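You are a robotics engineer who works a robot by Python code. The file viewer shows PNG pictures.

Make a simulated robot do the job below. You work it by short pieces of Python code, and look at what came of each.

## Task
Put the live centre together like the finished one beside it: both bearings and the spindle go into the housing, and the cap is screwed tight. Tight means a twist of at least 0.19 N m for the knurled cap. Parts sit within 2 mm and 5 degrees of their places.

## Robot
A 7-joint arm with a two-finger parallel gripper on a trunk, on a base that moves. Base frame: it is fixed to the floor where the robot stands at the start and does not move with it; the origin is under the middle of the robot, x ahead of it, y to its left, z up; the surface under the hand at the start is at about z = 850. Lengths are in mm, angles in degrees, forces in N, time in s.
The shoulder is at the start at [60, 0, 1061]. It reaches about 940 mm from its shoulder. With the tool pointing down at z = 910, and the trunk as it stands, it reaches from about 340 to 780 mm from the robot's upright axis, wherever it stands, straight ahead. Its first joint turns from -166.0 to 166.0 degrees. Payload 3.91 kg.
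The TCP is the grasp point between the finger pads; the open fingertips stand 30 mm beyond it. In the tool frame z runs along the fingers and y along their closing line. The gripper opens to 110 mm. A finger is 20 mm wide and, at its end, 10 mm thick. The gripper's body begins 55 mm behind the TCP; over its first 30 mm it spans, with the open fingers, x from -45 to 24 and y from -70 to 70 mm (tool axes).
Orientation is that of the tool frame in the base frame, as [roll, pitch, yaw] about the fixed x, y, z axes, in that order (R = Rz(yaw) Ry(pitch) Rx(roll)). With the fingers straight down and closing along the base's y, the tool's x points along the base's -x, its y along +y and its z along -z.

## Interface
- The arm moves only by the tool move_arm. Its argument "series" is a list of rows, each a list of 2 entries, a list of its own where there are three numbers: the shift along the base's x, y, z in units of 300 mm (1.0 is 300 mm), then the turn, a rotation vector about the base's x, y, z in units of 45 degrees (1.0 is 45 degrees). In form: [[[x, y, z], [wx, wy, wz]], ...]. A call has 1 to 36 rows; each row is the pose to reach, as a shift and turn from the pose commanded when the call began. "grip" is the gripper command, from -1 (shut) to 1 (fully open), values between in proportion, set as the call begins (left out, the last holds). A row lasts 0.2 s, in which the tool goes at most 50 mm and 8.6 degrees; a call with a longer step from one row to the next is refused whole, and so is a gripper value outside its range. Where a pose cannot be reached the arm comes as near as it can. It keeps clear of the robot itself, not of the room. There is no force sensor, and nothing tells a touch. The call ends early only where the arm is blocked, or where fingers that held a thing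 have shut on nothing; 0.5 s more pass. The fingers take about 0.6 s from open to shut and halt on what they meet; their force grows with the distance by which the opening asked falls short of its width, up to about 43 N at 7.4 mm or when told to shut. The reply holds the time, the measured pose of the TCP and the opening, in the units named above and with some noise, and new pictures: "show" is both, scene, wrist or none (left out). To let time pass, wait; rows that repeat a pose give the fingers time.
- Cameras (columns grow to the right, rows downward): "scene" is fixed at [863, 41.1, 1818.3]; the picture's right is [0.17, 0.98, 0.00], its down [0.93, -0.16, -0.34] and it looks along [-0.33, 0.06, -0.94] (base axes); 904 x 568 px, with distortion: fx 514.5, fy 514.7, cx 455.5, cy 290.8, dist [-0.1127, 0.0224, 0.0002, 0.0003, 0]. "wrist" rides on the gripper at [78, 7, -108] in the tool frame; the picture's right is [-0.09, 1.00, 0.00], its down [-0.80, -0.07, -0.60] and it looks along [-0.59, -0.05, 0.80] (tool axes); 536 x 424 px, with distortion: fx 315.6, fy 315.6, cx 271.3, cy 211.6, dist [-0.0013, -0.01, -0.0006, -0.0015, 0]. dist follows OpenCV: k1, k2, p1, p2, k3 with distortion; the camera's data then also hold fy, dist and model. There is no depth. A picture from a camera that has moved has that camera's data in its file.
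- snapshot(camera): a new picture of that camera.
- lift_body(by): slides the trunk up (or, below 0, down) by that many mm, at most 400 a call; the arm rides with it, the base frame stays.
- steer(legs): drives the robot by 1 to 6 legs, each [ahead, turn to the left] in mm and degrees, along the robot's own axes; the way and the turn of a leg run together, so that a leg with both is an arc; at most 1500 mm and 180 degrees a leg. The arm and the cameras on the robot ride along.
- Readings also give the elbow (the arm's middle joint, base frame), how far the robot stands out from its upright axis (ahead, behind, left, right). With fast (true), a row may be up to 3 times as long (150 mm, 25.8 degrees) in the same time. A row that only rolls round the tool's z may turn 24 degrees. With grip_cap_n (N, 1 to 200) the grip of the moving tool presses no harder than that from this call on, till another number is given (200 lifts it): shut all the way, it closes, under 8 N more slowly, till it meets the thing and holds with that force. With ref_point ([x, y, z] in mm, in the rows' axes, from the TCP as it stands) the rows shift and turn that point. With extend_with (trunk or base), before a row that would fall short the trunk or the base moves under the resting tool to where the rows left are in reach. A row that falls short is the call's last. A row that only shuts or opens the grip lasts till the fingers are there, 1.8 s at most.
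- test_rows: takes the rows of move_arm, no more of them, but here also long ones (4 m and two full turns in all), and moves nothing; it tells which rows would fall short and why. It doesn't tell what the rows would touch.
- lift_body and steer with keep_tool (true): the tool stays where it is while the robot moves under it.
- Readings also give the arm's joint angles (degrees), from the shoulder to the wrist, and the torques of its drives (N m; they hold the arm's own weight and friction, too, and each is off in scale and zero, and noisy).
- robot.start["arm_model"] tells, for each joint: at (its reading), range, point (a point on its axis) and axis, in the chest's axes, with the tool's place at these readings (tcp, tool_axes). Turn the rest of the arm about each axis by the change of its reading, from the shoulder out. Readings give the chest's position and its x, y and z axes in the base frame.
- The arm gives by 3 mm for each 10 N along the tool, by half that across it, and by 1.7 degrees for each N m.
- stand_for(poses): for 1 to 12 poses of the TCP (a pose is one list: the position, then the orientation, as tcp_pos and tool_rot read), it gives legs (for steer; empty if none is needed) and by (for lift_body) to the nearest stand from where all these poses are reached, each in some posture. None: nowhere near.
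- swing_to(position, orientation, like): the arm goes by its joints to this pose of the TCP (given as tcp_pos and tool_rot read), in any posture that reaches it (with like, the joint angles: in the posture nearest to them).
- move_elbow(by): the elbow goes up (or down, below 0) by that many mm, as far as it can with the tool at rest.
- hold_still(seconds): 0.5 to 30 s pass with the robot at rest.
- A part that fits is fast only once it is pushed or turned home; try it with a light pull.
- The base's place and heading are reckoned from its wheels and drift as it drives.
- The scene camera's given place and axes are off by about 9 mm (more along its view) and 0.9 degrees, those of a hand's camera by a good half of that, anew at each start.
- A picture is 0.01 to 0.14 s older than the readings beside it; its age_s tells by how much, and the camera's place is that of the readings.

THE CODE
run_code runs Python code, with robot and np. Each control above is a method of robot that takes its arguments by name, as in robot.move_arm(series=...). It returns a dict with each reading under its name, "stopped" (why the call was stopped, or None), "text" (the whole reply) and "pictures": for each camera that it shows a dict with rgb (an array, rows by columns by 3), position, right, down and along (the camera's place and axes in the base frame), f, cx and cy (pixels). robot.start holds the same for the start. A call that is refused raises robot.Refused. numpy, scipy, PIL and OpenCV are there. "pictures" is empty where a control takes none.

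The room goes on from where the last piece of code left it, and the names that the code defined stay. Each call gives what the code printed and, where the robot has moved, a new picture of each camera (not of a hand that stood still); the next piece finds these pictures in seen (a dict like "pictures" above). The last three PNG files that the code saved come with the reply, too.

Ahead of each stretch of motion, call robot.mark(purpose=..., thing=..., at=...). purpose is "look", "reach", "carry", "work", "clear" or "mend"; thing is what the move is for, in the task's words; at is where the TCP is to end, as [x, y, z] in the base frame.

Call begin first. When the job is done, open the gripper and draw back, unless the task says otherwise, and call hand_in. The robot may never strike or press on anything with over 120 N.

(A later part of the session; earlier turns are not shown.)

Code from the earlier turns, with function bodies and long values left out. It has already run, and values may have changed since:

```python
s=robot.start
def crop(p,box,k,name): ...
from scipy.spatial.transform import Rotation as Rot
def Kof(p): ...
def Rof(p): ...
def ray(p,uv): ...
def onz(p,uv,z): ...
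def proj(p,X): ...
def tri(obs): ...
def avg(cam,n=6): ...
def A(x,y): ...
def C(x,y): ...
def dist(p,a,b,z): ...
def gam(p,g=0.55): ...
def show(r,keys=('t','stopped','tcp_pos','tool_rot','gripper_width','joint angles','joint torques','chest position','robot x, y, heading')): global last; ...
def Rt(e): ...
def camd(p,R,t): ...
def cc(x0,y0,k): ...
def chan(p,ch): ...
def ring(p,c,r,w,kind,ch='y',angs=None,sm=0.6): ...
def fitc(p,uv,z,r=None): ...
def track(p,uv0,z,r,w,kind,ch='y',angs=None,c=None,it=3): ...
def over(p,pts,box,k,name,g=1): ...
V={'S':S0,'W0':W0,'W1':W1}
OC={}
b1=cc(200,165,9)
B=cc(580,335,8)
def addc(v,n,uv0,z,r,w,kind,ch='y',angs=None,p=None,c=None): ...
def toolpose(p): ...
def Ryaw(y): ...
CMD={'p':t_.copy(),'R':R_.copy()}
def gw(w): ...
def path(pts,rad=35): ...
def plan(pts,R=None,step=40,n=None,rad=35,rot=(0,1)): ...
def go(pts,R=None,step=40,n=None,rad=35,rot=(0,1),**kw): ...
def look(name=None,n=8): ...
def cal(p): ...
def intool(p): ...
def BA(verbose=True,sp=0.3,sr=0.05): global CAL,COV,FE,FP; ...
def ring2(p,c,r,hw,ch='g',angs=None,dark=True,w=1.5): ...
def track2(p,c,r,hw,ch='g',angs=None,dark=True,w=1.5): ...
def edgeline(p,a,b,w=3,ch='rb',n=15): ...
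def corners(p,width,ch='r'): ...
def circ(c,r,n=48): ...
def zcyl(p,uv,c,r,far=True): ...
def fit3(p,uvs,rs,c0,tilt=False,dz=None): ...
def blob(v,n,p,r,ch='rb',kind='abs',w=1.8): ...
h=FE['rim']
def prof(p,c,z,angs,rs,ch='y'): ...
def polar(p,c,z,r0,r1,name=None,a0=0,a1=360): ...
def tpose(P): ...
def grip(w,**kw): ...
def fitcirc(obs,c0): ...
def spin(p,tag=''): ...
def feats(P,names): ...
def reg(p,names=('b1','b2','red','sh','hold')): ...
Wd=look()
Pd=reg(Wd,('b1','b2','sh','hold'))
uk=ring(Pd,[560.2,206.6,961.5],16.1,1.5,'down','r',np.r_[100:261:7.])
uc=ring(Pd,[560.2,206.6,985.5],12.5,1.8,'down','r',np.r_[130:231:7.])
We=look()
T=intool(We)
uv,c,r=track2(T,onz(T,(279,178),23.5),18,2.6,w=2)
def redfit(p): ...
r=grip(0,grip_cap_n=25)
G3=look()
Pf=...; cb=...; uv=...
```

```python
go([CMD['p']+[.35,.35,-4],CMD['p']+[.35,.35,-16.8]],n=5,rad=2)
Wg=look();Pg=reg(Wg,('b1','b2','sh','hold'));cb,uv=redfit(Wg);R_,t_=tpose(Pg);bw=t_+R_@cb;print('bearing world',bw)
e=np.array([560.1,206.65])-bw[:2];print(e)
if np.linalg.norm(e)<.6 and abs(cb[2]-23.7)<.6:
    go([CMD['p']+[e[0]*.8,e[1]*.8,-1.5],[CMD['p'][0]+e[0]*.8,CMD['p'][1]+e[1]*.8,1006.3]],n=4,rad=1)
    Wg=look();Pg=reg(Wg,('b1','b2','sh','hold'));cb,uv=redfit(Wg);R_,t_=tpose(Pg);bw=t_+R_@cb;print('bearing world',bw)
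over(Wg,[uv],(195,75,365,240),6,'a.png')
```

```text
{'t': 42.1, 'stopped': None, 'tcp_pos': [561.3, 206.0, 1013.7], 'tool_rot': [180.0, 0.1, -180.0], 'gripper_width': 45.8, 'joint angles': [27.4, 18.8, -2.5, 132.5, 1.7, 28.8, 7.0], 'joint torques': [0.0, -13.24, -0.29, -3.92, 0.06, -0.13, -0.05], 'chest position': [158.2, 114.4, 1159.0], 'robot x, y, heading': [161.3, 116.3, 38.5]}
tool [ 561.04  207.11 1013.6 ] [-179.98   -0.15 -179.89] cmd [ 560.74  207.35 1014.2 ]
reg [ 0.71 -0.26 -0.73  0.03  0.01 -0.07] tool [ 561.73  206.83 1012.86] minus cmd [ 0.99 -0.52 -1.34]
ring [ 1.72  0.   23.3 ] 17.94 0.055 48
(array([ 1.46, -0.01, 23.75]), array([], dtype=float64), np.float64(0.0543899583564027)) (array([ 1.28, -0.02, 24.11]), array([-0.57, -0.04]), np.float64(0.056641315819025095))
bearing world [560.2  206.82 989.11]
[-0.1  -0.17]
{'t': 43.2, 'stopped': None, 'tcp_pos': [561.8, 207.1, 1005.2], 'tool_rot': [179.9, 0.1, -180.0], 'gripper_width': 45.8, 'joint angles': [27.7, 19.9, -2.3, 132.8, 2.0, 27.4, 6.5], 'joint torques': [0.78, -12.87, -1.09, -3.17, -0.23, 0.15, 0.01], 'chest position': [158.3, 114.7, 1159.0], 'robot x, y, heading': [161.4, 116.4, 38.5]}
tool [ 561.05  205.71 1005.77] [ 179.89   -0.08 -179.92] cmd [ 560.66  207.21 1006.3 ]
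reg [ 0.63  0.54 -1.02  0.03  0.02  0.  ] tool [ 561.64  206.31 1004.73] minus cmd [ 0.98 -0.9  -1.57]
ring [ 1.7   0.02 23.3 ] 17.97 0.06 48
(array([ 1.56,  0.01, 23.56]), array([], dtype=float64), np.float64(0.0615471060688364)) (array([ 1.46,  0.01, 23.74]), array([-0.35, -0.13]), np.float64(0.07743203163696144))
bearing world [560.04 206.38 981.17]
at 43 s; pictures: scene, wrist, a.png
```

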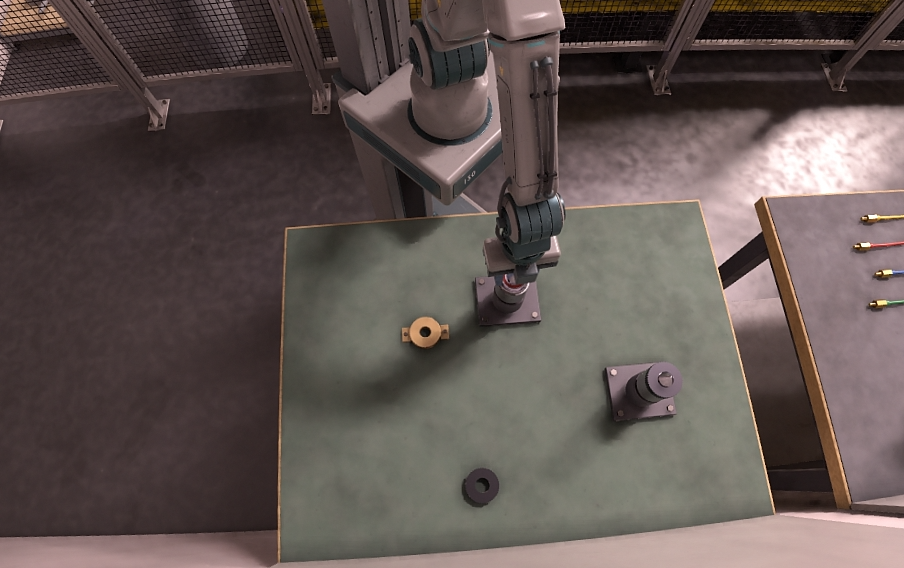

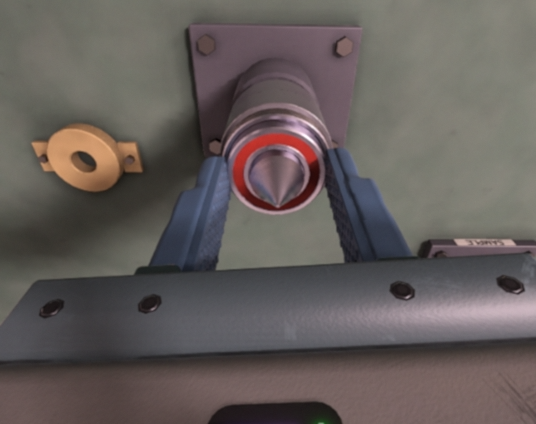

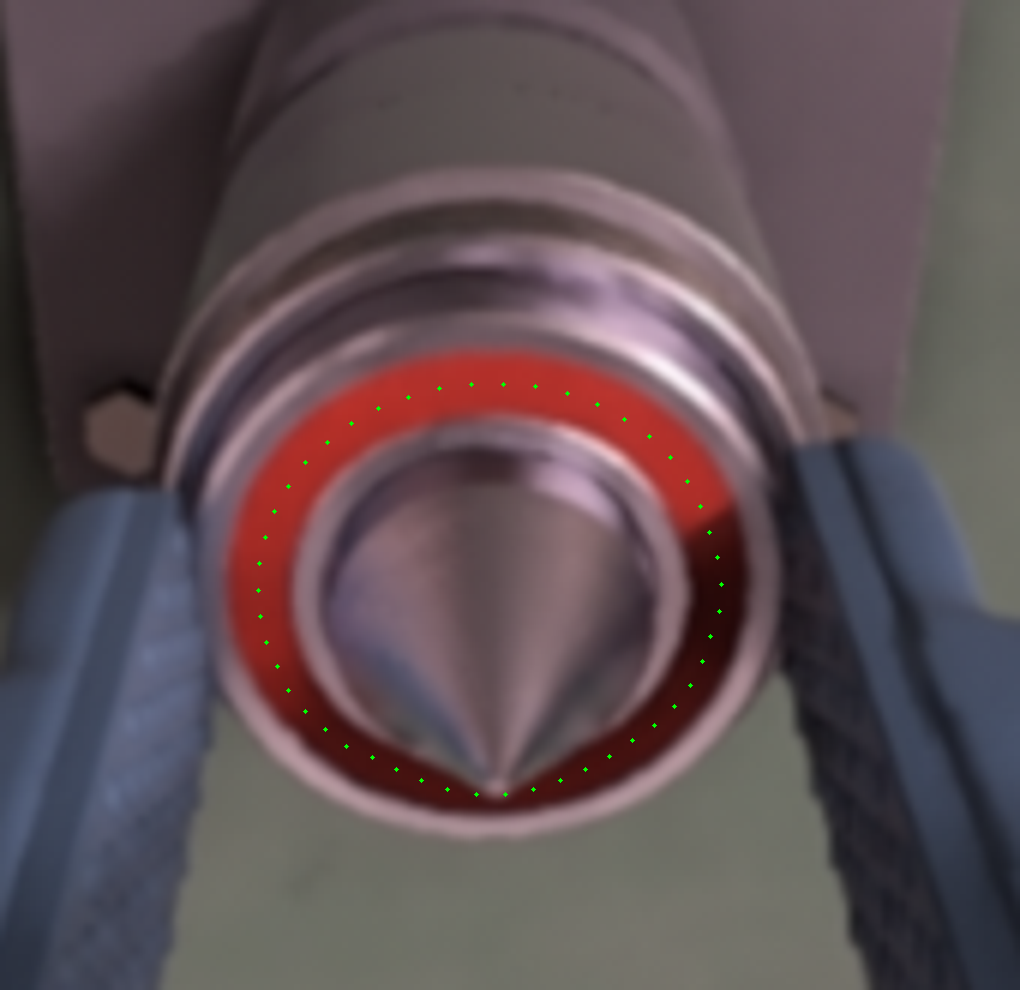

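```python
robot.mark(purpose="clear",thing="large-bore bearing",at=list(map(float,CMD['p'])))
grip(80)
Wh=look();Ph=reg(Wh,('b1','b2','sh','hold'))
uv,c,r=track2(Ph,np.array([560.1,206.6,974]),18,2.4,ch='rg',dark=False,w=1.6,angs=np.arange(50,311,7.5));print(fit3(Ph,[uv],[18],c),fit3(Ph,[uv],[18],c,True))
uo=ring(Ph,h[:3],26.3,1.2,'down','rg',np.arange(-75,76,5.));print('far outer rim',fitc(Ph,uo,h[2]))
over(Wh,[uv,uo],(195,75,365,240),7,'a.png')
```

```text
{'t': 43.8, 'stopped': None, 'tcp_pos': [560.7, 204.9, 1005.4], 'tool_rot': [179.9, 0.1, -180.0], 'gripper_width': 79.7, 'joint angles': [27.8, 19.9, -2.3, 132.8, 2.1, 27.3, 6.4], 'joint torques': [-0.44, -12.96, -0.66, -3.79, -0.07, 0.04, 0.02], 'chest position': [158.2, 114.5, 1159.0], 'robot x, y, heading': [161.3, 116.3, 38.5]}
tool [ 559.96  206.31 1005.  ] [ 179.8    -0.13 -179.97] cmd [ 560.66  207.21 1006.3 ]
reg [ 1.47 -1.28 -0.26  0.    0.01  0.  ] tool [ 561.4   205.03 1004.73] minus cmd [ 0.74 -2.18 -1.57]
ring [560.02 206.56 974.  ] 18.01 0.063 35
(array([559.99, 206.56, 974.06]), array([], dtype=float64), np.float64(0.06218328401783424)) (array([559.99, 206.57, 974.07]), array([-0.16,  1.2 ]), np.float64(0.051805234476052675))
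far outer rim (array([560.08, 206.6 , 974.97]), np.float64(26.187196234227457), np.float64(0.023382314756624112))
at 44 s; pictures: scene, wrist, a.png
```

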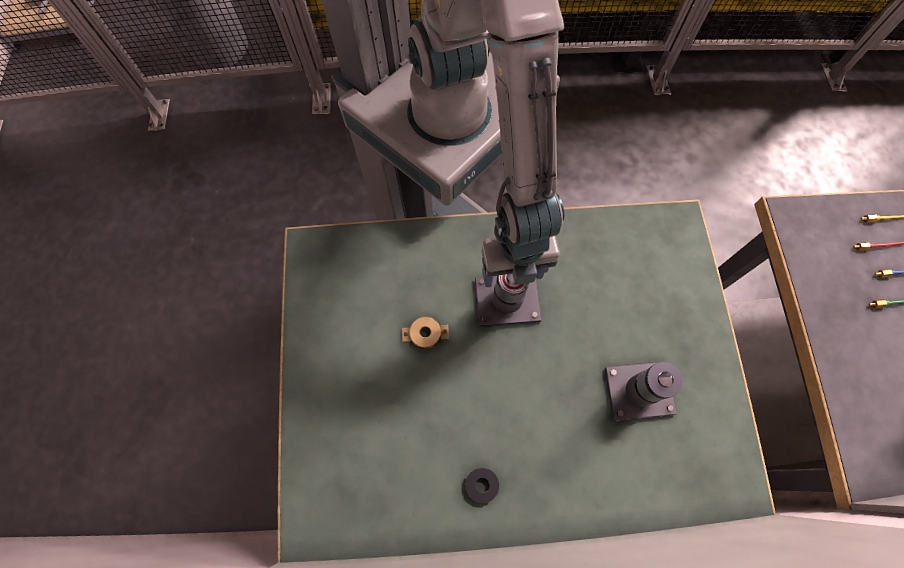

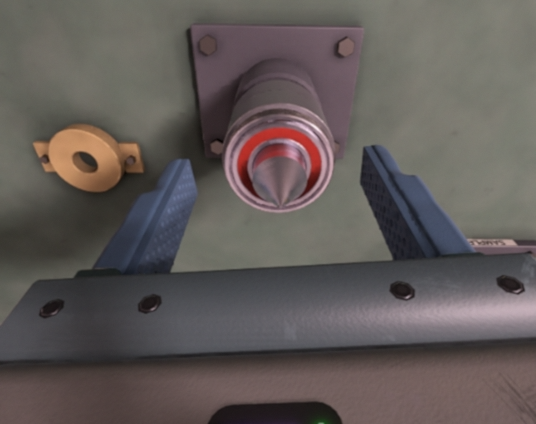

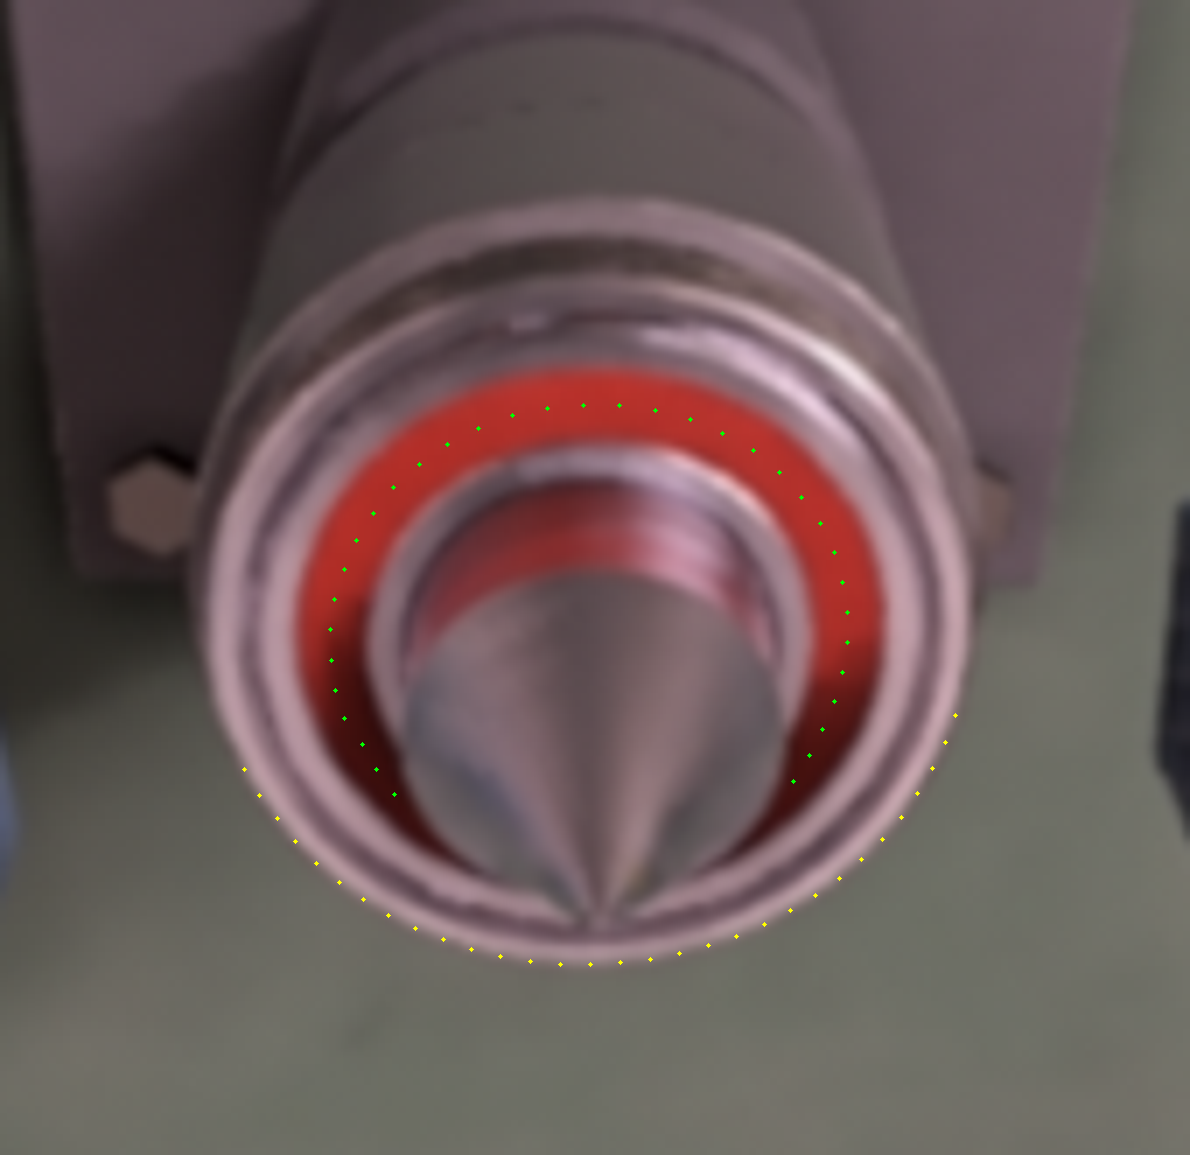

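```python
PS=CAL['S'];P1=CAL['W1']
print('sample cap top',fitcirc([(PS,[B(*q) for q in((542,350),(570,262),(640,217),(720,222),(790,275),(822,360),(800,440),(735,490),(660,495),(585,455))]),(P1,[b1(*q) for q in((270,850),(300,780),(360,741),(435,730),(510,745),(575,790),(601,850),(585,915),(300,920))])],[785,415,978,29.5]))
print('sample cap bottom edge',[zcyl(P1,b1(*q),[783,416],29.5,False) for q in((435,685),(360,697),(510,700))])
print('wall',onz(CAL['W0'],[(10,155.5),(180,157)],0),'table far',onz(PS,[(400,556),(560,542)],852))
cpos=np.array([891.0,93.8])
pts=[CMD['p']+[0,0,62],[800,125,1040],[cpos[0],cpos[1],960],[cpos[0],cpos[1],891]]
print(robot.test_rows(series=plan(pts,Ryaw(205),step=38,rad=45,rot=(.1,.85))[0])['text'])
```

```text
sample cap top (array([779.85, 417.13, 980.95,  29.58]), np.float64(0.3890941522608456))
sample cap bottom edge [np.float64(966.8), np.float64(968.1), np.float64(965.8)]
wall [[  882.65 -1341.89     0.  ]
 [  950.82  -554.04     0.  ]] table far [[ 984.43  -66.    852.  ]
 [1010.24  210.45  852.  ]]
every row is in reach
at 44 s; pictures: scene, wrist
```

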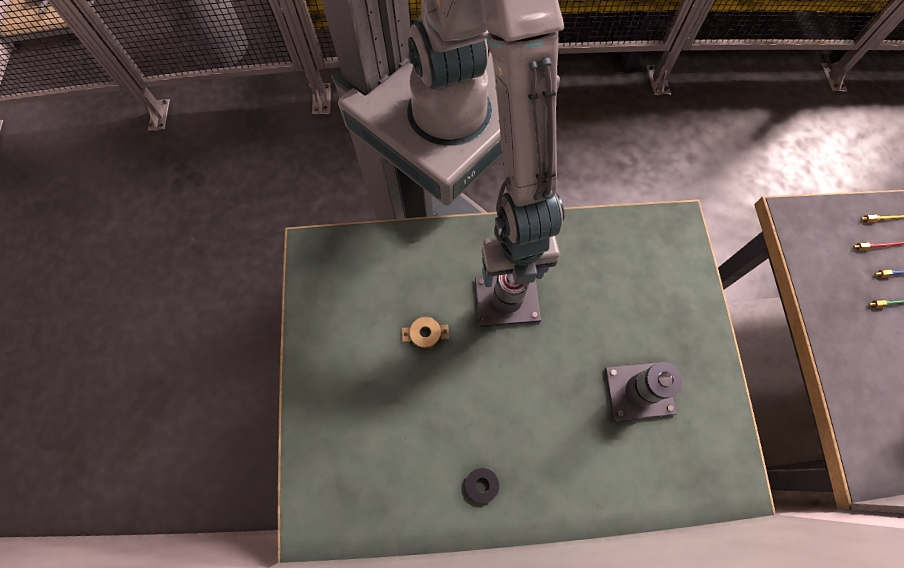

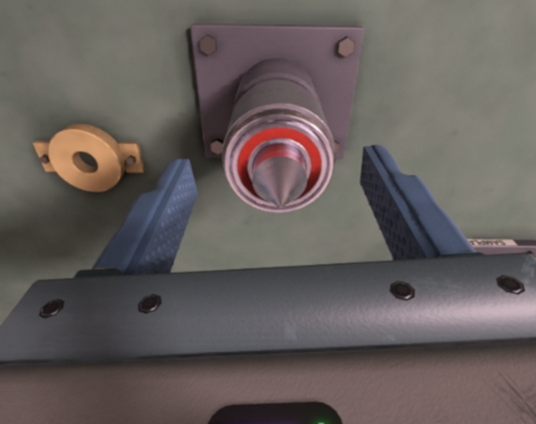

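```python
robot.mark(purpose="reach",thing="knurled cap",at=[891,93.6,885])
go(pts,Ryaw(205),step=38,rad=45,rot=(.1,.85))
Wi=look();T=intool(Wi)
over(Wi,[proj(T,circ([0,0,25],29.5)),proj(T,circ([0,0,25],13.2))],(170,90,390,260),6,'a.png',.6)
```

```text
{'t': 48.1, 'stopped': None, 'tcp_pos': [891.7, 92.1, 890.2], 'tool_rot': [179.9, 0.1, -154.9], 'gripper_width': 79.7, 'joint angles': [44.3, 71.1, 2.2, 50.9, -2.3, 58.1, -29.2], 'joint torques': [-0.01, -26.56, -0.01, -6.2, -0.01, -0.13, 0.0], 'chest position': [159.0, 115.5, 1160.8], 'robot x, y, heading': [161.3, 116.3, 38.5]}
tool [891.7   93.07 889.64] [ 179.76   -0.17 -154.85] cmd [891.   93.8 891. ]
at 48 s; pictures: scene, wrist, a.png
```

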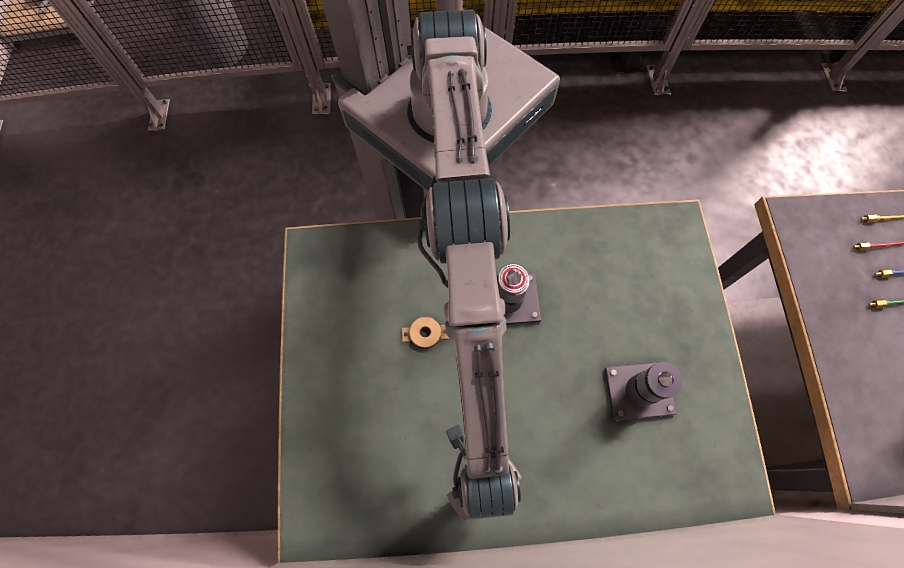

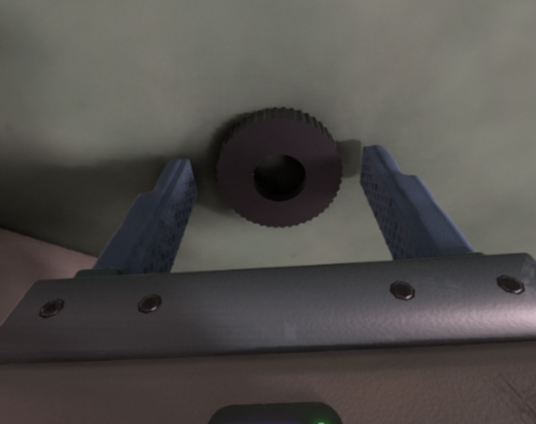

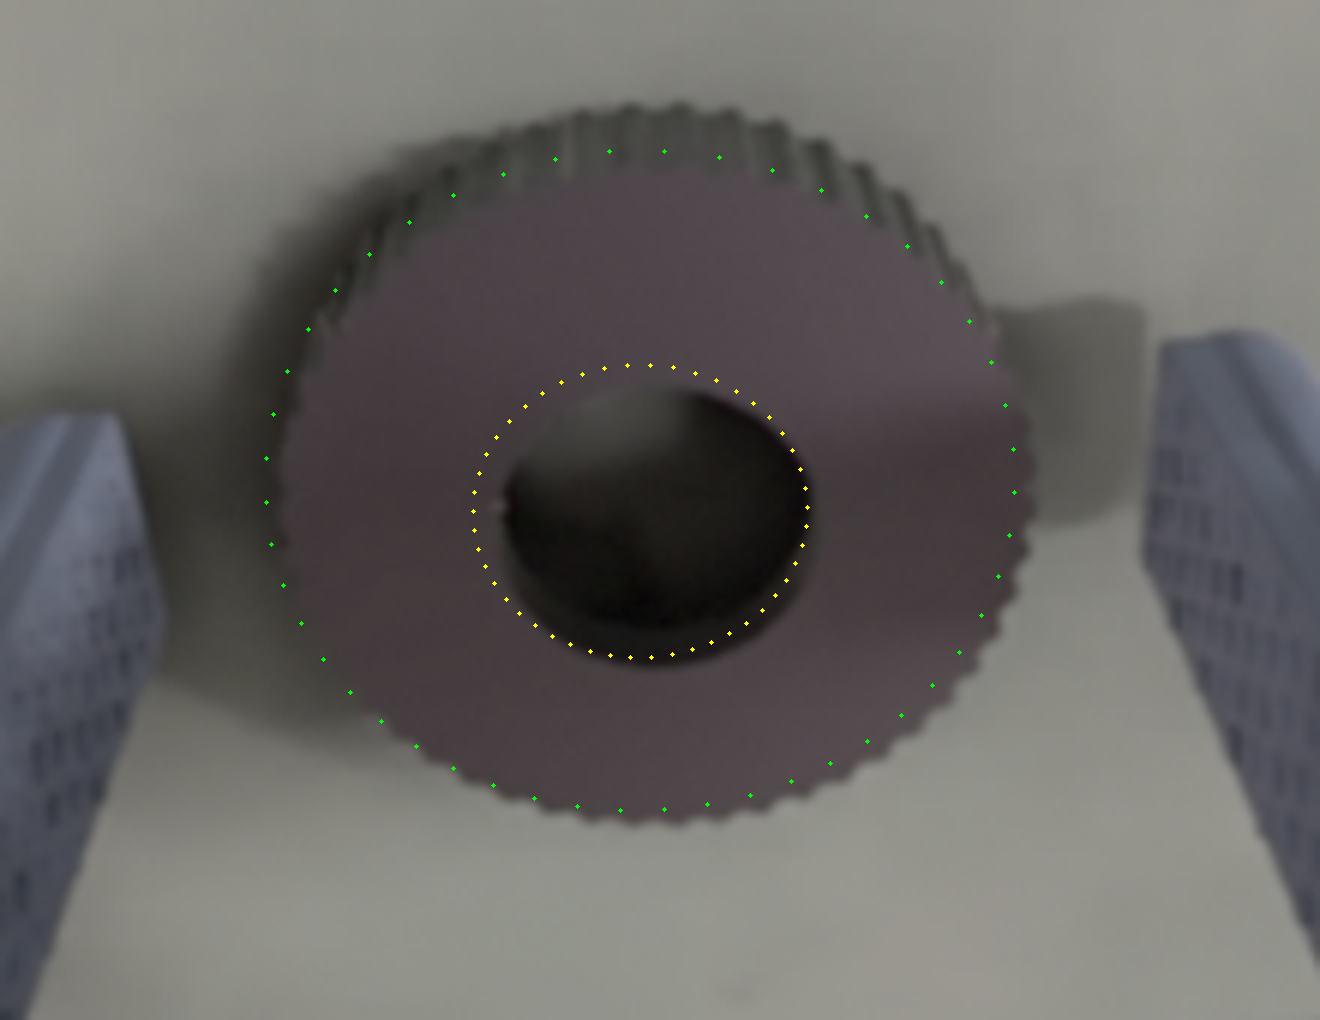

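```python
def capfit(p,z,c0=(0,0),verbose=True):
    T=intool(p);c=np.array([*c0,z]);
    for i in range(2):
        ut=ring(T,c,29.4,1.8,'down','rg',np.r_[-70:71:2.5,110:251:2.5]);c,r,e=fitc(T,ut,z)
    uh=ring(T,c,12.9,1.5,'up','rg',np.r_[0:360:6.]);ch,rh,eh=fitc(T,uh,z)
    if verbose: print('cap top',c,round(r,2),round(e,2),'hole',ch,round(rh,2),round(eh,2))
    return c,r,ch,rh,[ut,uh]
for z in(23,24,25): c,r,ch,rh,pp=capfit(Wi,z,(-1.3,1.2))
ub=ring(T,[-1,1.2,37.7],29.5,2,'up','g',np.r_[-25:50:2.]);print('bottom',fitc(T,ub,37.7,29.6))
uf=ring(T,[-1,1.2,24.5],29.5,2,'up','g',np.r_[95:225:2.]);print('far',fitc(T,uf,24.5),fitc(T,uf,24.5,29.6))
V['Wi']=Wi;OC['Wi','cap']=pp[0][::2];CAL0=dict(CAL);FE0=dict(FE);FP0=FP.copy();BA(False,sp=.6,sr=.07);print(FE['cap'],FE['blk'],FE['red'],CAL['T']['position'],CAL0['T']['position']);CAL=CAL0;FE=FE0;FP=FP0
over(Wi,pp+[ub,uf],(170,90,390,260),6,'a.png',.6)
```

```text
cap top [-0.21  1.34 23.  ] 29.17 0.18 hole [-0.29  1.31 23.  ] 12.57 0.13
cap top [-0.78  1.33 24.  ] 29.4 0.19 hole [-0.87  1.29 24.  ] 12.66 0.13
cap top [-1.36  1.3  25.  ] 29.61 0.17 hole [-1.45  1.27 25.  ] 12.76 0.13
bottom (array([-0.88,  0.76, 37.7 ]), 29.6, np.float64(0.19968366650574687))
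far (array([-1.3,  1.3, 24.5]), np.float64(29.469222477779947), np.float64(0.2238341344507475)) (array([-1.15,  1.25, 24.5 ]), 29.6, np.float64(0.20511795389457177))
[891.24  94.18 865.67  29.39] [697.92   5.03 866.11  16.75] [628.96 317.36 864.25  18.  ] [  74.91    3.74 -106.41] [  74.66    3.83 -106.18]
at 48 s; pictures: a.png
```

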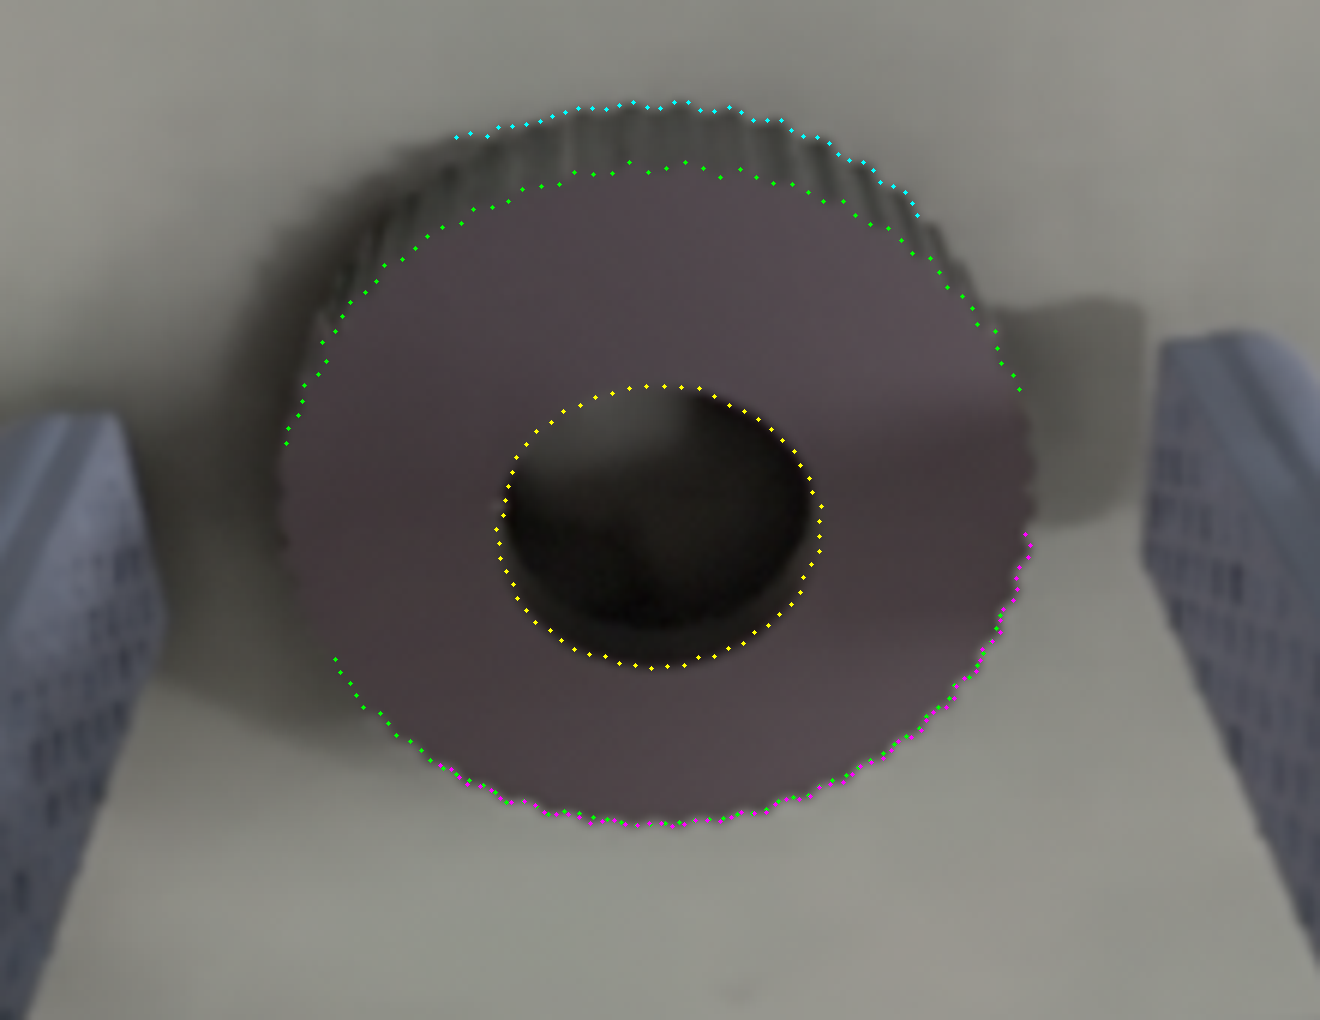

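```python
go([CMD['p']+CMD['R']@[-.9,1.3,4.0]],n=3)
Wj=look();c,r,ch,rh,pp=capfit(Wj,20.2);print(fit3(intool(Wj),pp[:1],[29.45],c))
r=grip(0,grip_cap_n=25)
G4=look();c,r,ch,rh,pp=capfit(G4,20.2);print(fit3(intool(G4),pp[:1],[29.45],c))
over(G4,pp,(170,90,390,260),5,'a.png',.6)
```

```text
{'t': 49.1, 'stopped': None, 'tcp_pos': [892.0, 94.3, 887.7], 'tool_rot': [179.9, 0.1, -154.9], 'gripper_width': 79.7, 'joint angles': [44.1, 71.2, 2.2, 51.1, -2.3, 57.8, -29.0], 'joint torques': [-0.02, -25.93, 0.12, -6.37, 0.02, 0.05, -0.04], 'chest position': [159.1, 115.5, 1160.8], 'robot x, y, heading': [161.4, 116.3, 38.5]}
tool [891.27  94.91 886.78] [ 179.9    -0.08 -154.84] cmd [891.27  95.36 887.  ]
cap top [ 0.63 -0.57 20.2 ] 29.09 0.2 hole [ 0.46 -0.51 20.2 ] 12.56 0.11
(array([-0.28, -0.62, 21.75]), array([], dtype=float64), np.float64(0.20503600084263418))
{'t': 50.3, 'stopped': None, 'tcp_pos': [892.3, 94.0, 887.2], 'tool_rot': [179.9, 0.1, -154.9], 'gripper_width': 59.2, 'joint angles': [44.1, 71.4, 2.2, 50.8, -2.3, 57.9, -29.0], 'joint torques': [-0.28, -26.65, -0.13, -5.85, -0.01, -0.24, 0.03], 'chest position': [159.0, 115.5, 1160.9], 'robot x, y, heading': [161.3, 116.3, 38.5]}
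tool [891.53  94.72 886.35] [ 179.89   -0.1  -154.83] cmd [891.27  95.36 887.  ]
cap top [ 0.59  0.08 20.2 ] 29.15 0.19 hole [ 0.46  0.07 20.2 ] 12.57 0.09
(array([-0.17,  0.05, 21.49]), array([], dtype=float64), np.float64(0.1969547984763249))
at 50 s; pictures: scene, wrist, a.png
```

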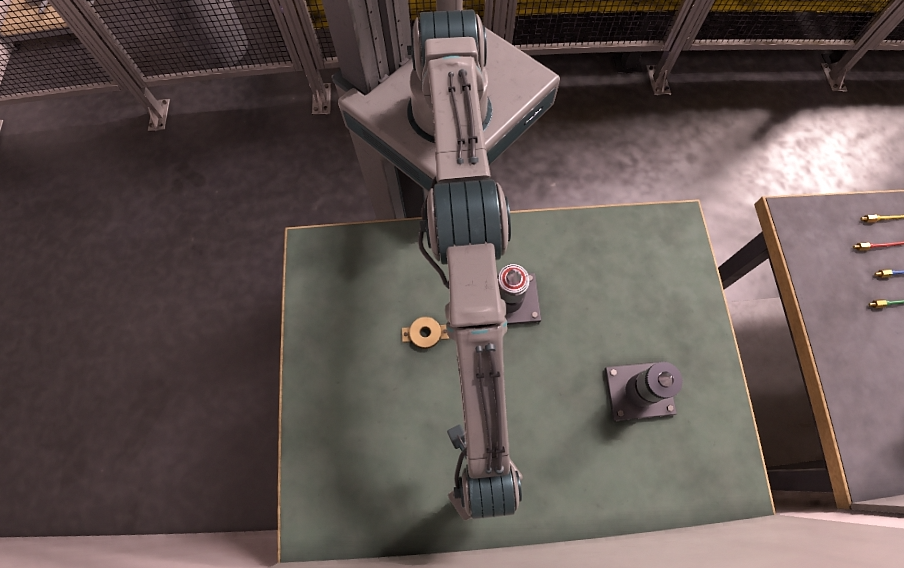

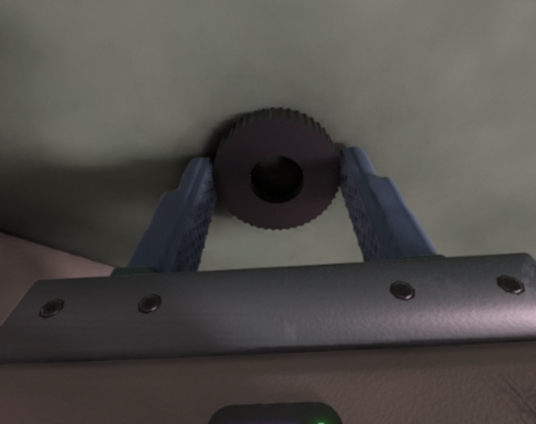

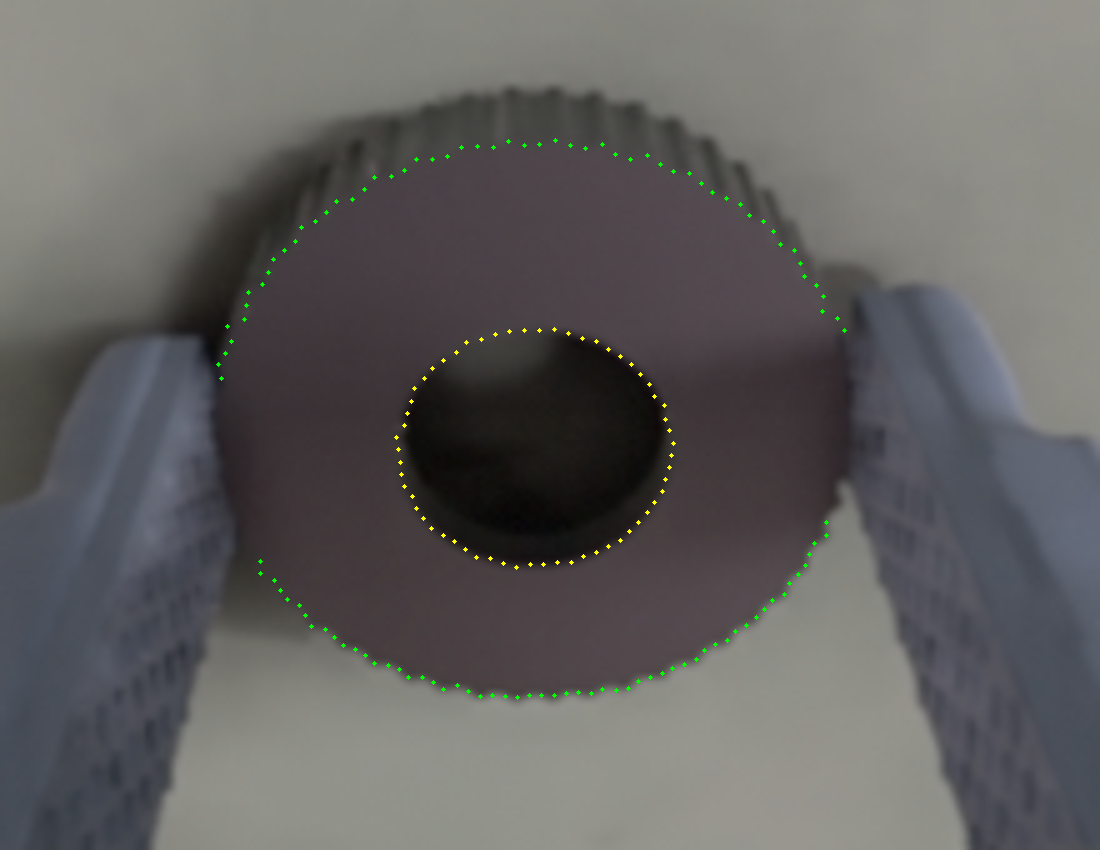

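```python
pts=[CMD['p']+[0,0,70],[760,138,1085],[559.2,207.4,1085],[559.2,207.4,1028]]
rows=plan(pts,Ryaw(345),step=36,rad=40,rot=(.06,.93))[0];tr=robot.test_rows(series=rows)['text'];print(len(rows),tr)
if tr.startswith('every'):
    robot.mark(purpose="carry",thing="knurled cap onto the housing",at=[560.1,206.6,1004])
    go(pts,Ryaw(345),step=36,rad=40,rot=(.06,.93))
    Wk=look();Pk=cal(Wk);T=intool(Wk)
    over(Wk,[proj(T,circ([-.15,.05,21.5],29.45)),proj(Pk,circ([560.05,206.6,974.97],26.2)),proj(Pk,circ([560,206.56,974.06],18)),proj(Pk,[560,206.6,1007.2])],(180,70,380,240),7,'a.png',.8)
```

```text
30 every row is in reach
{'t': 56.6, 'stopped': None, 'tcp_pos': [559.5, 206.8, 1025.6], 'tool_rot': [179.8, -0.3, -14.9], 'gripper_width': 59.2, 'joint angles': [62.4, 20.5, 37.3, 132.3, -23.1, 33.2, -134.0], 'joint torques': [-0.14, -12.05, 1.63, -3.99, -0.02, -0.14, 0.01], 'chest position': [159.5, 115.0, 1159.3], 'robot x, y, heading': [161.3, 116.3, 38.5]}
tool [ 559.85  208.09 1026.76] [179.95  -0.24 -15.04] cmd [ 559.2  207.4 1028. ]
at 57 s; pictures: scene, wrist, a.png
```

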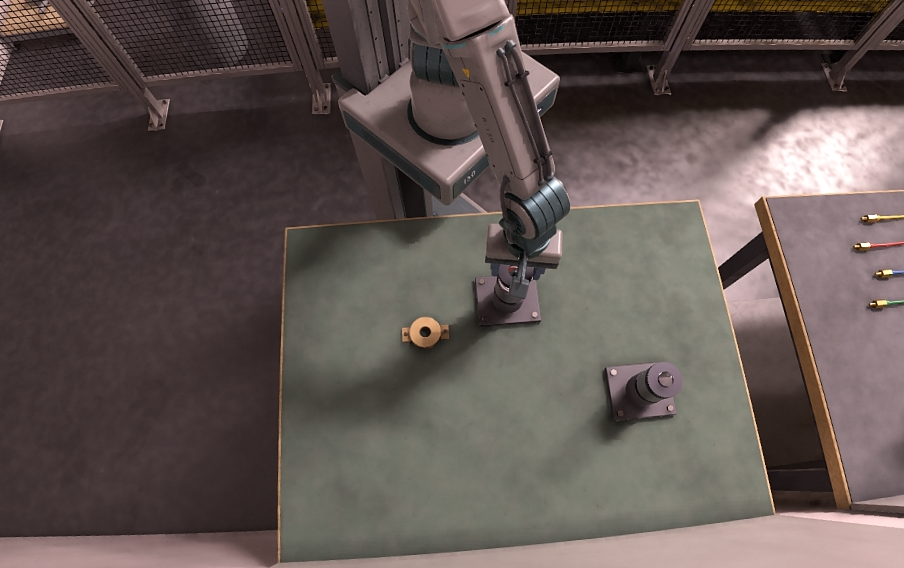

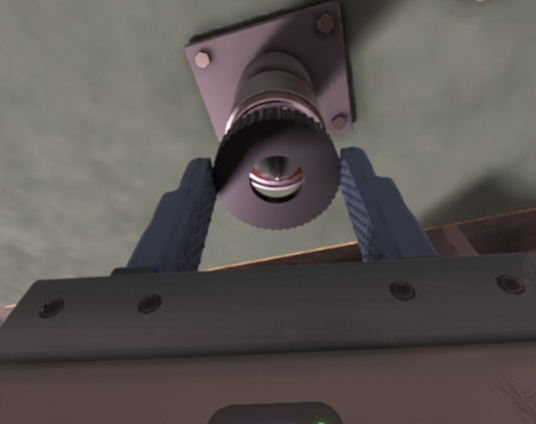

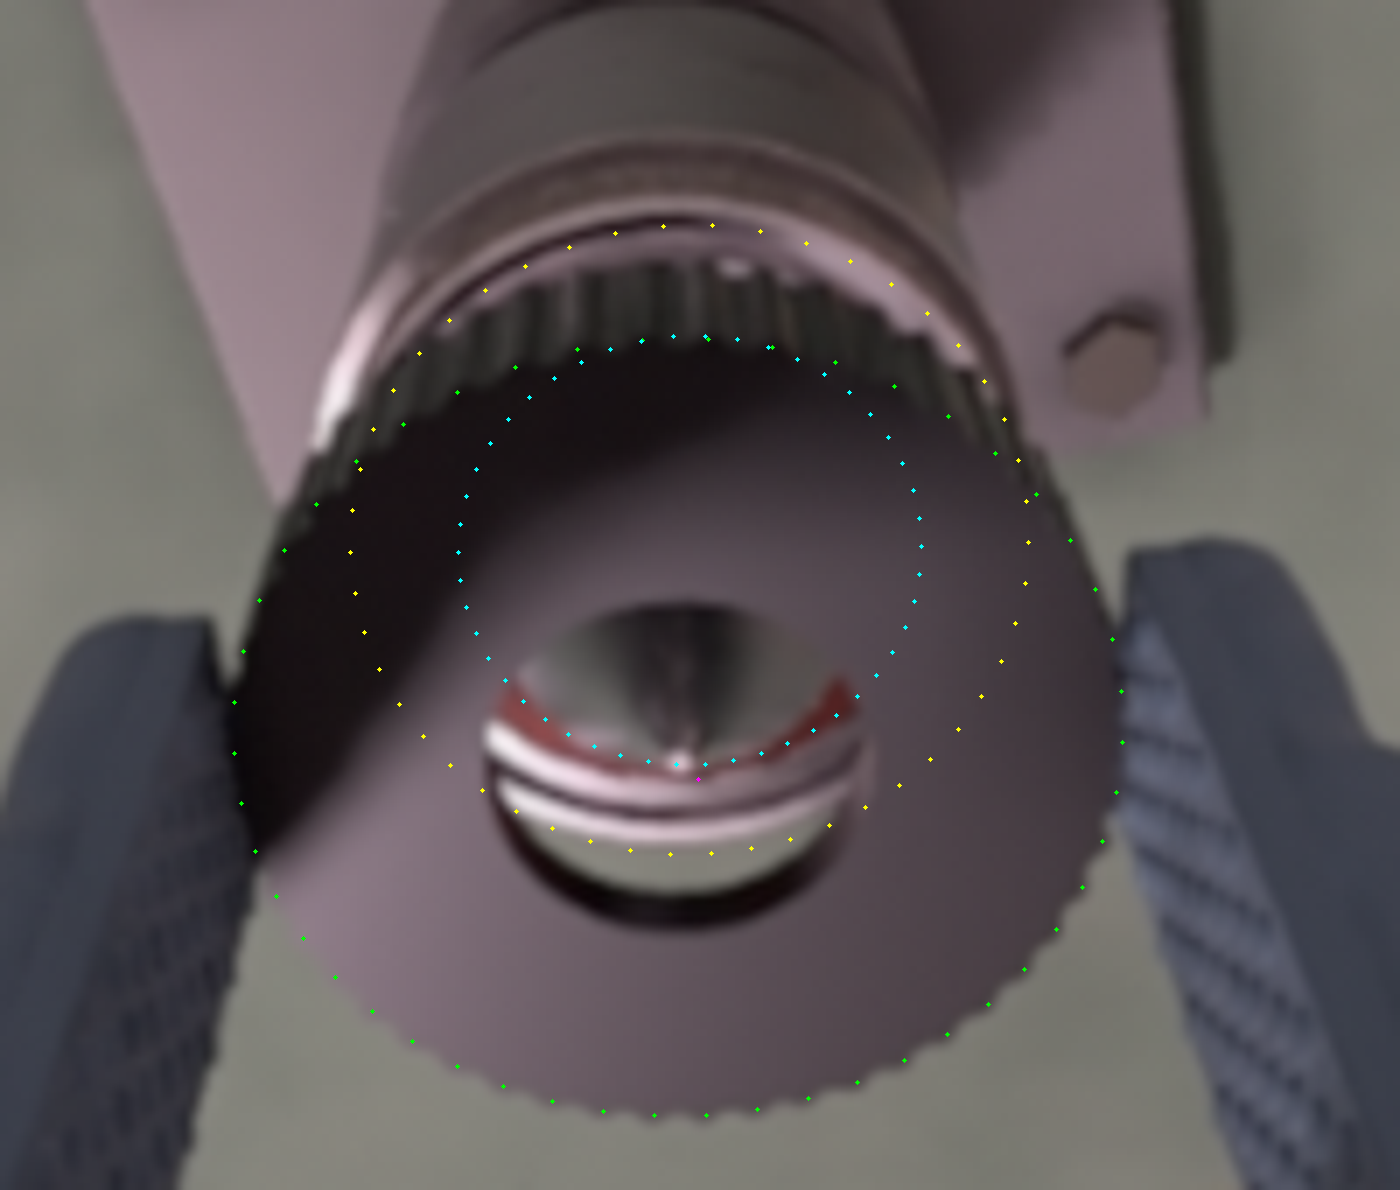

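```python
Rk,tk=tpose(Pk)
hz=(Rk.T@(np.array([560.05,206.6,974.97])-tk));print('pred rim in tool',hz)
Fk=cc(180,70,7)
c0=hz+[1.2,-1.2,0]
uo=ring(T,c0,26.2,1.5,'down','r',np.r_[152:212:3.]);un=ring(T,c0,26.5,1.3,'max','r',np.r_[-50:51:4.])
ug=ring(T,c0,23.7,1.2,'min','r',np.r_[150:215:3.,-30:10:3.])
us=ring(T,c0+[0,0,10],29.1,1.7,'down','rg',np.r_[-60:61:4.])
for dz in(-1,0,1):
    print(dz,'far',fitc(T,uo,hz[2]+dz,26.2),'near',fitc(T,un,hz[2]+dz),'gap',fitc(T,ug,hz[2]+dz),'sh',fitc(T,us,hz[2]+dz+10,29.1),'tip',onz(T,Fk(680,764),hz[2]+dz-32.2))
# same edges from the other side, for comparison
ug2=ring(Ph,[560.05,206.6,974.97],23.7,1.2,'min','r',np.r_[0:360:6.]);print('gap ref',fitc(Ph,ug2,974.97))
un2=ring(Pf,[560.05,206.6,974.97],26.3,1.3,'max','r',np.r_[130:231:4.]);print('near ref',fitc(Pf,un2,974.97),np.linalg.norm(onz(Pf,un2,974.97)[:,:2]-[560.05,206.6],axis=1).mean())
for n in('b3','b4','b1'):
    X=FE[n][:3];uv,c,rr,e=track(Pk,None,868.5,5.6,2.2,'down','rb',c=np.array([X[0]+1,X[1]+1,868.5]));print(n,c,c-X,rr,e)
c,r,ch,rh,pp=capfit(Wk,21.5)
over(Wk,[uo,un,ug,us],(180,70,380,240),7,'a.png',.8)
```

```text
pred rim in tool [ 0.35  1.34 51.8 ]
-1 far (array([ 2.18,  0.08, 50.8 ]), 26.2, np.float64(0.04490386955547798)) near (array([ 3.91, -0.37, 50.8 ]), np.float64(24.532471971717403), np.float64(0.06454271229146613)) gap (array([ 3.2 , -0.04, 50.8 ]), np.float64(24.319996912498528), np.float64(0.052057447178306404)) sh (array([ 1.79,  0.52, 60.8 ]), 29.1, np.float64(0.15942215883755395)) tip [ 2.21  0.32 18.6 ]
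0 far (array([ 1.54,  0.05, 51.8 ]), 26.2, np.float64(0.0433996632902538)) near (array([ 3.46, -0.4 , 51.8 ]), np.float64(24.688283624993396), np.float64(0.06499706950817874)) gap (array([ 2.74, -0.07, 51.8 ]), np.float64(24.4748251916977), np.float64(0.052378978030803935)) sh (array([ 1.54,  0.47, 61.8 ]), 29.1, np.float64(0.1325024844938092)) tip [ 1.63  0.29 19.6 ]
1 far (array([ 0.91,  0.03, 52.8 ]), 26.2, np.float64(0.03978223393239233)) near (array([ 3.01, -0.43, 52.8 ]), np.float64(24.84409998643497), np.float64(0.06545123625410554)) gap (array([ 2.29, -0.09, 52.8 ]), np.float64(24.629651738035545), np.float64(0.0527003460445723)) sh (array([ 1.31,  0.43, 62.8 ]), 29.1, np.float64(0.13274475807127217)) tip [ 1.05  0.26 20.6 ]
gap ref (array([559.57, 206.62, 974.97]), np.float64(23.534321557125217), np.float64(0.08261767442823853))
near ref (array([561.06, 206.65, 974.97]), np.float64(26.97754367706337), np.float64(0.08705242224597853)) 26.075326086826166
b3 [603.88 251.58 868.5 ] [ 2.07  0.78 -0.62] 5.5603854025152994 0.09955873649430513
b4 [595.3  156.53 868.5 ] [ 1.68  1.15 -0.03] 5.710817607513516 0.19251545650437318
b1 [519.87 163.22 868.5 ] [1.85 0.73 1.67] 5.55526111040548 0.21134953196719408
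cap top [-0.36 -0.   21.5 ] 29.41 0.18 hole [-0.32 -0.34 21.5 ] 12.51 0.3
at 57 s; pictures: a.png
```

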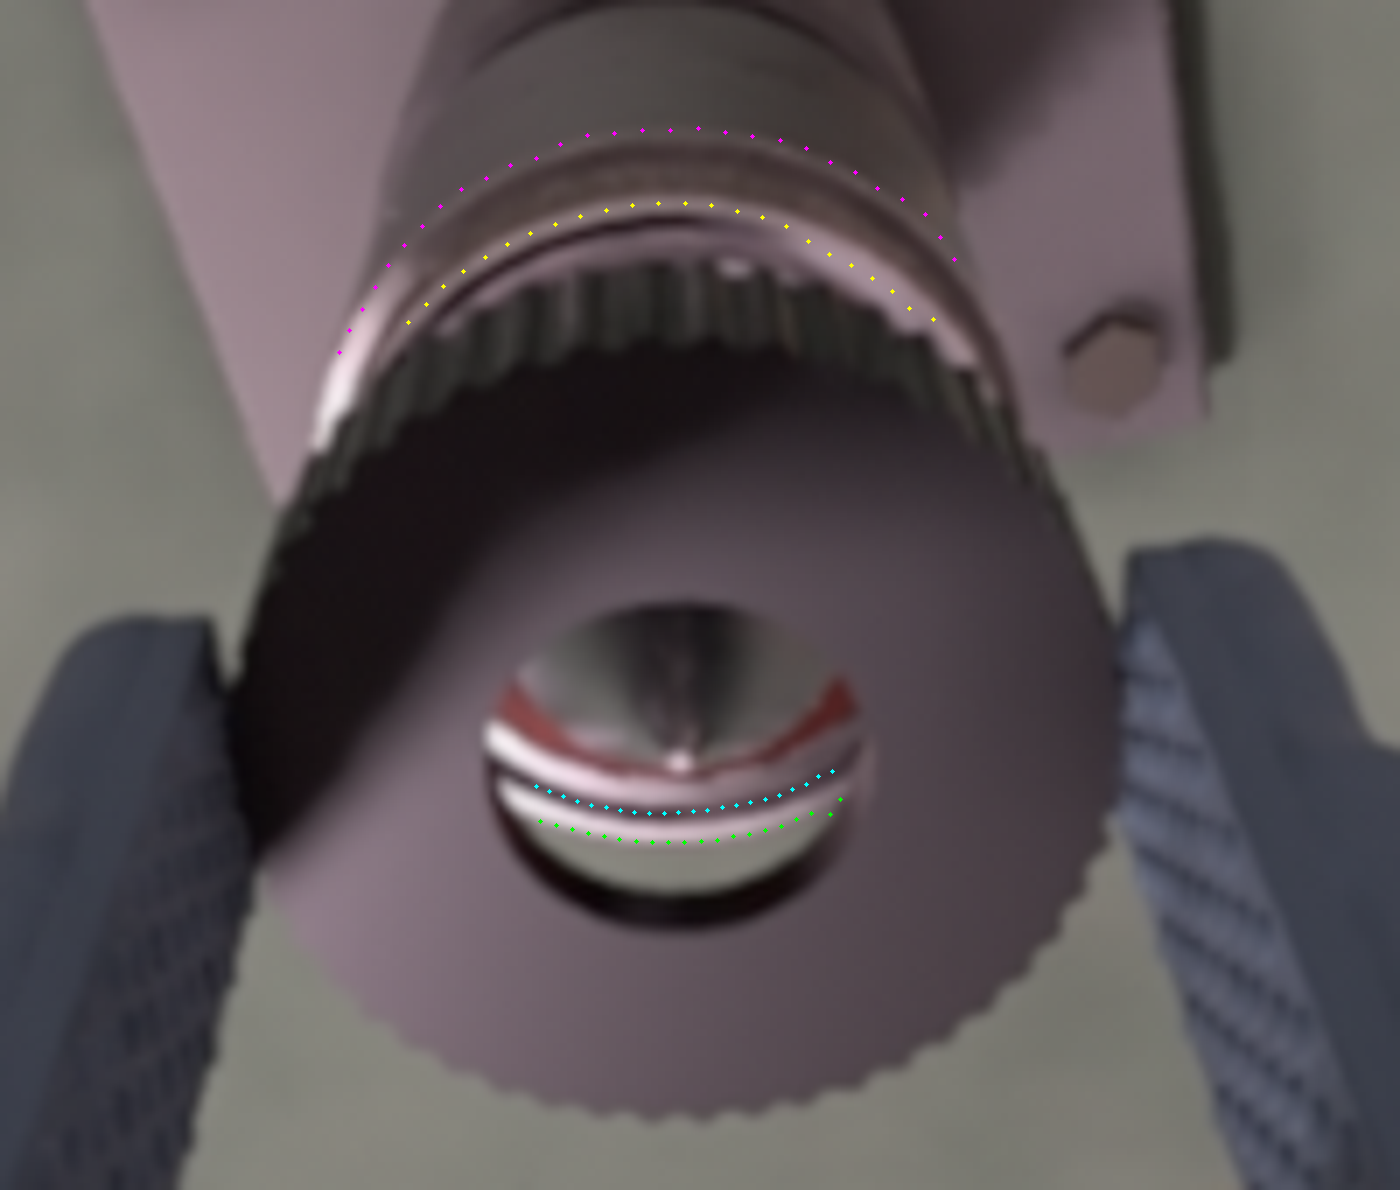

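```python
AM=s['arm_model']
def jac(rd):
    q=np.radians(np.array(rd['joint angles'])-AM['at']);R=np.eye(3);t=np.zeros(3);ax=[];pt=[]
    for a,p,dq in zip(AM['axis'],AM['point'],q):
        a=np.array(a)/np.linalg.norm(a);p=np.array(p);ax.append(R@a);pt.append(R@p+t)
        Ri=Rot.from_rotvec(a*dq).as_matrix();t=R@(p-Ri@p)+t;R=R@Ri
    e=R@AM['tcp']+t;C_=np.array(rd['chest axes']).T
    return np.array([np.r_[C_@np.cross(a,e-p)/1000,C_@a] for a,p in zip(ax,pt)]).T
TAU0=np.array(last['joint torques'])
def wrench(rd=None):
    rd=rd or last;d=np.array(rd['joint torques'])-TAU0;w=1/np.array([.3,.4,.3,.3,.06,.12,.03])
    F_=np.linalg.lstsq(jac(rd).T*w[:,None],d*w,rcond=None)[0];print('force by hand',F_[:3],'moment',F_[3:]);return F_
go([[561.25,206.75,1021],[561.25,206.75,1007.5]],n=6,rad=4);wrench()
Wl=look();c,r,ch,rh,pp=capfit(Wl,21.5);print(fit3(intool(Wl),pp[:1],[29.45],c,True))
Pl=cal(Wl)
for n in('b3','b4','b1'):
    X=FE[n][:3];uv,c,rr,e=track(Pl,None,868.5,5.6,2.2,'down','rb',c=np.array([X[0]+1,X[1]+1,868.5]));print(n,c,c-X,rr,e)
over(Wl,pp,(180,70,380,240),6,'a.png',.8)
```

```text
{'t': 57.9, 'stopped': None, 'tcp_pos': [561.9, 206.5, 1006.2], 'tool_rot': [179.8, -0.3, -15.0], 'gripper_width': 59.3, 'joint angles': [59.9, 23.3, 34.4, 132.7, -26.6, 30.4, -130.9], 'joint torques': [-0.35, -11.6, 2.01, -3.43, 0.02, -0.47, 0.03], 'chest position': [159.5, 114.9, 1159.4], 'robot x, y, heading': [161.4, 116.3, 38.5]}
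force by hand [-1.55  0.69 -2.04] moment [ 0.09 -0.57 -0.02]
tool [ 561.23  207.14 1007.12] [179.9   -0.27 -15.16] cmd [ 561.25  206.75 1007.5 ]
cap top [-0.19 -0.05 21.5 ] 29.4 0.21 hole [ 0.37  0.21 21.5 ] 12.99 0.22
(array([-0.46,  0.14, 22.09]), array([-0.44, -1.3 ]), np.float64(0.2005904340781548))
b3 [603.54 251.19 868.5 ] [ 1.73  0.39 -0.62] 5.521667141427849 0.11575611796364971
b4 [594.82 155.81 868.5 ] [ 1.2   0.44 -0.03] 5.8415638702725206 0.166622640392867
b1 [519.5 162.9 868.5] [1.48 0.4  1.67] 5.638861189049809 0.16990594145427274
at 58 s; pictures: scene, wrist, a.png
```

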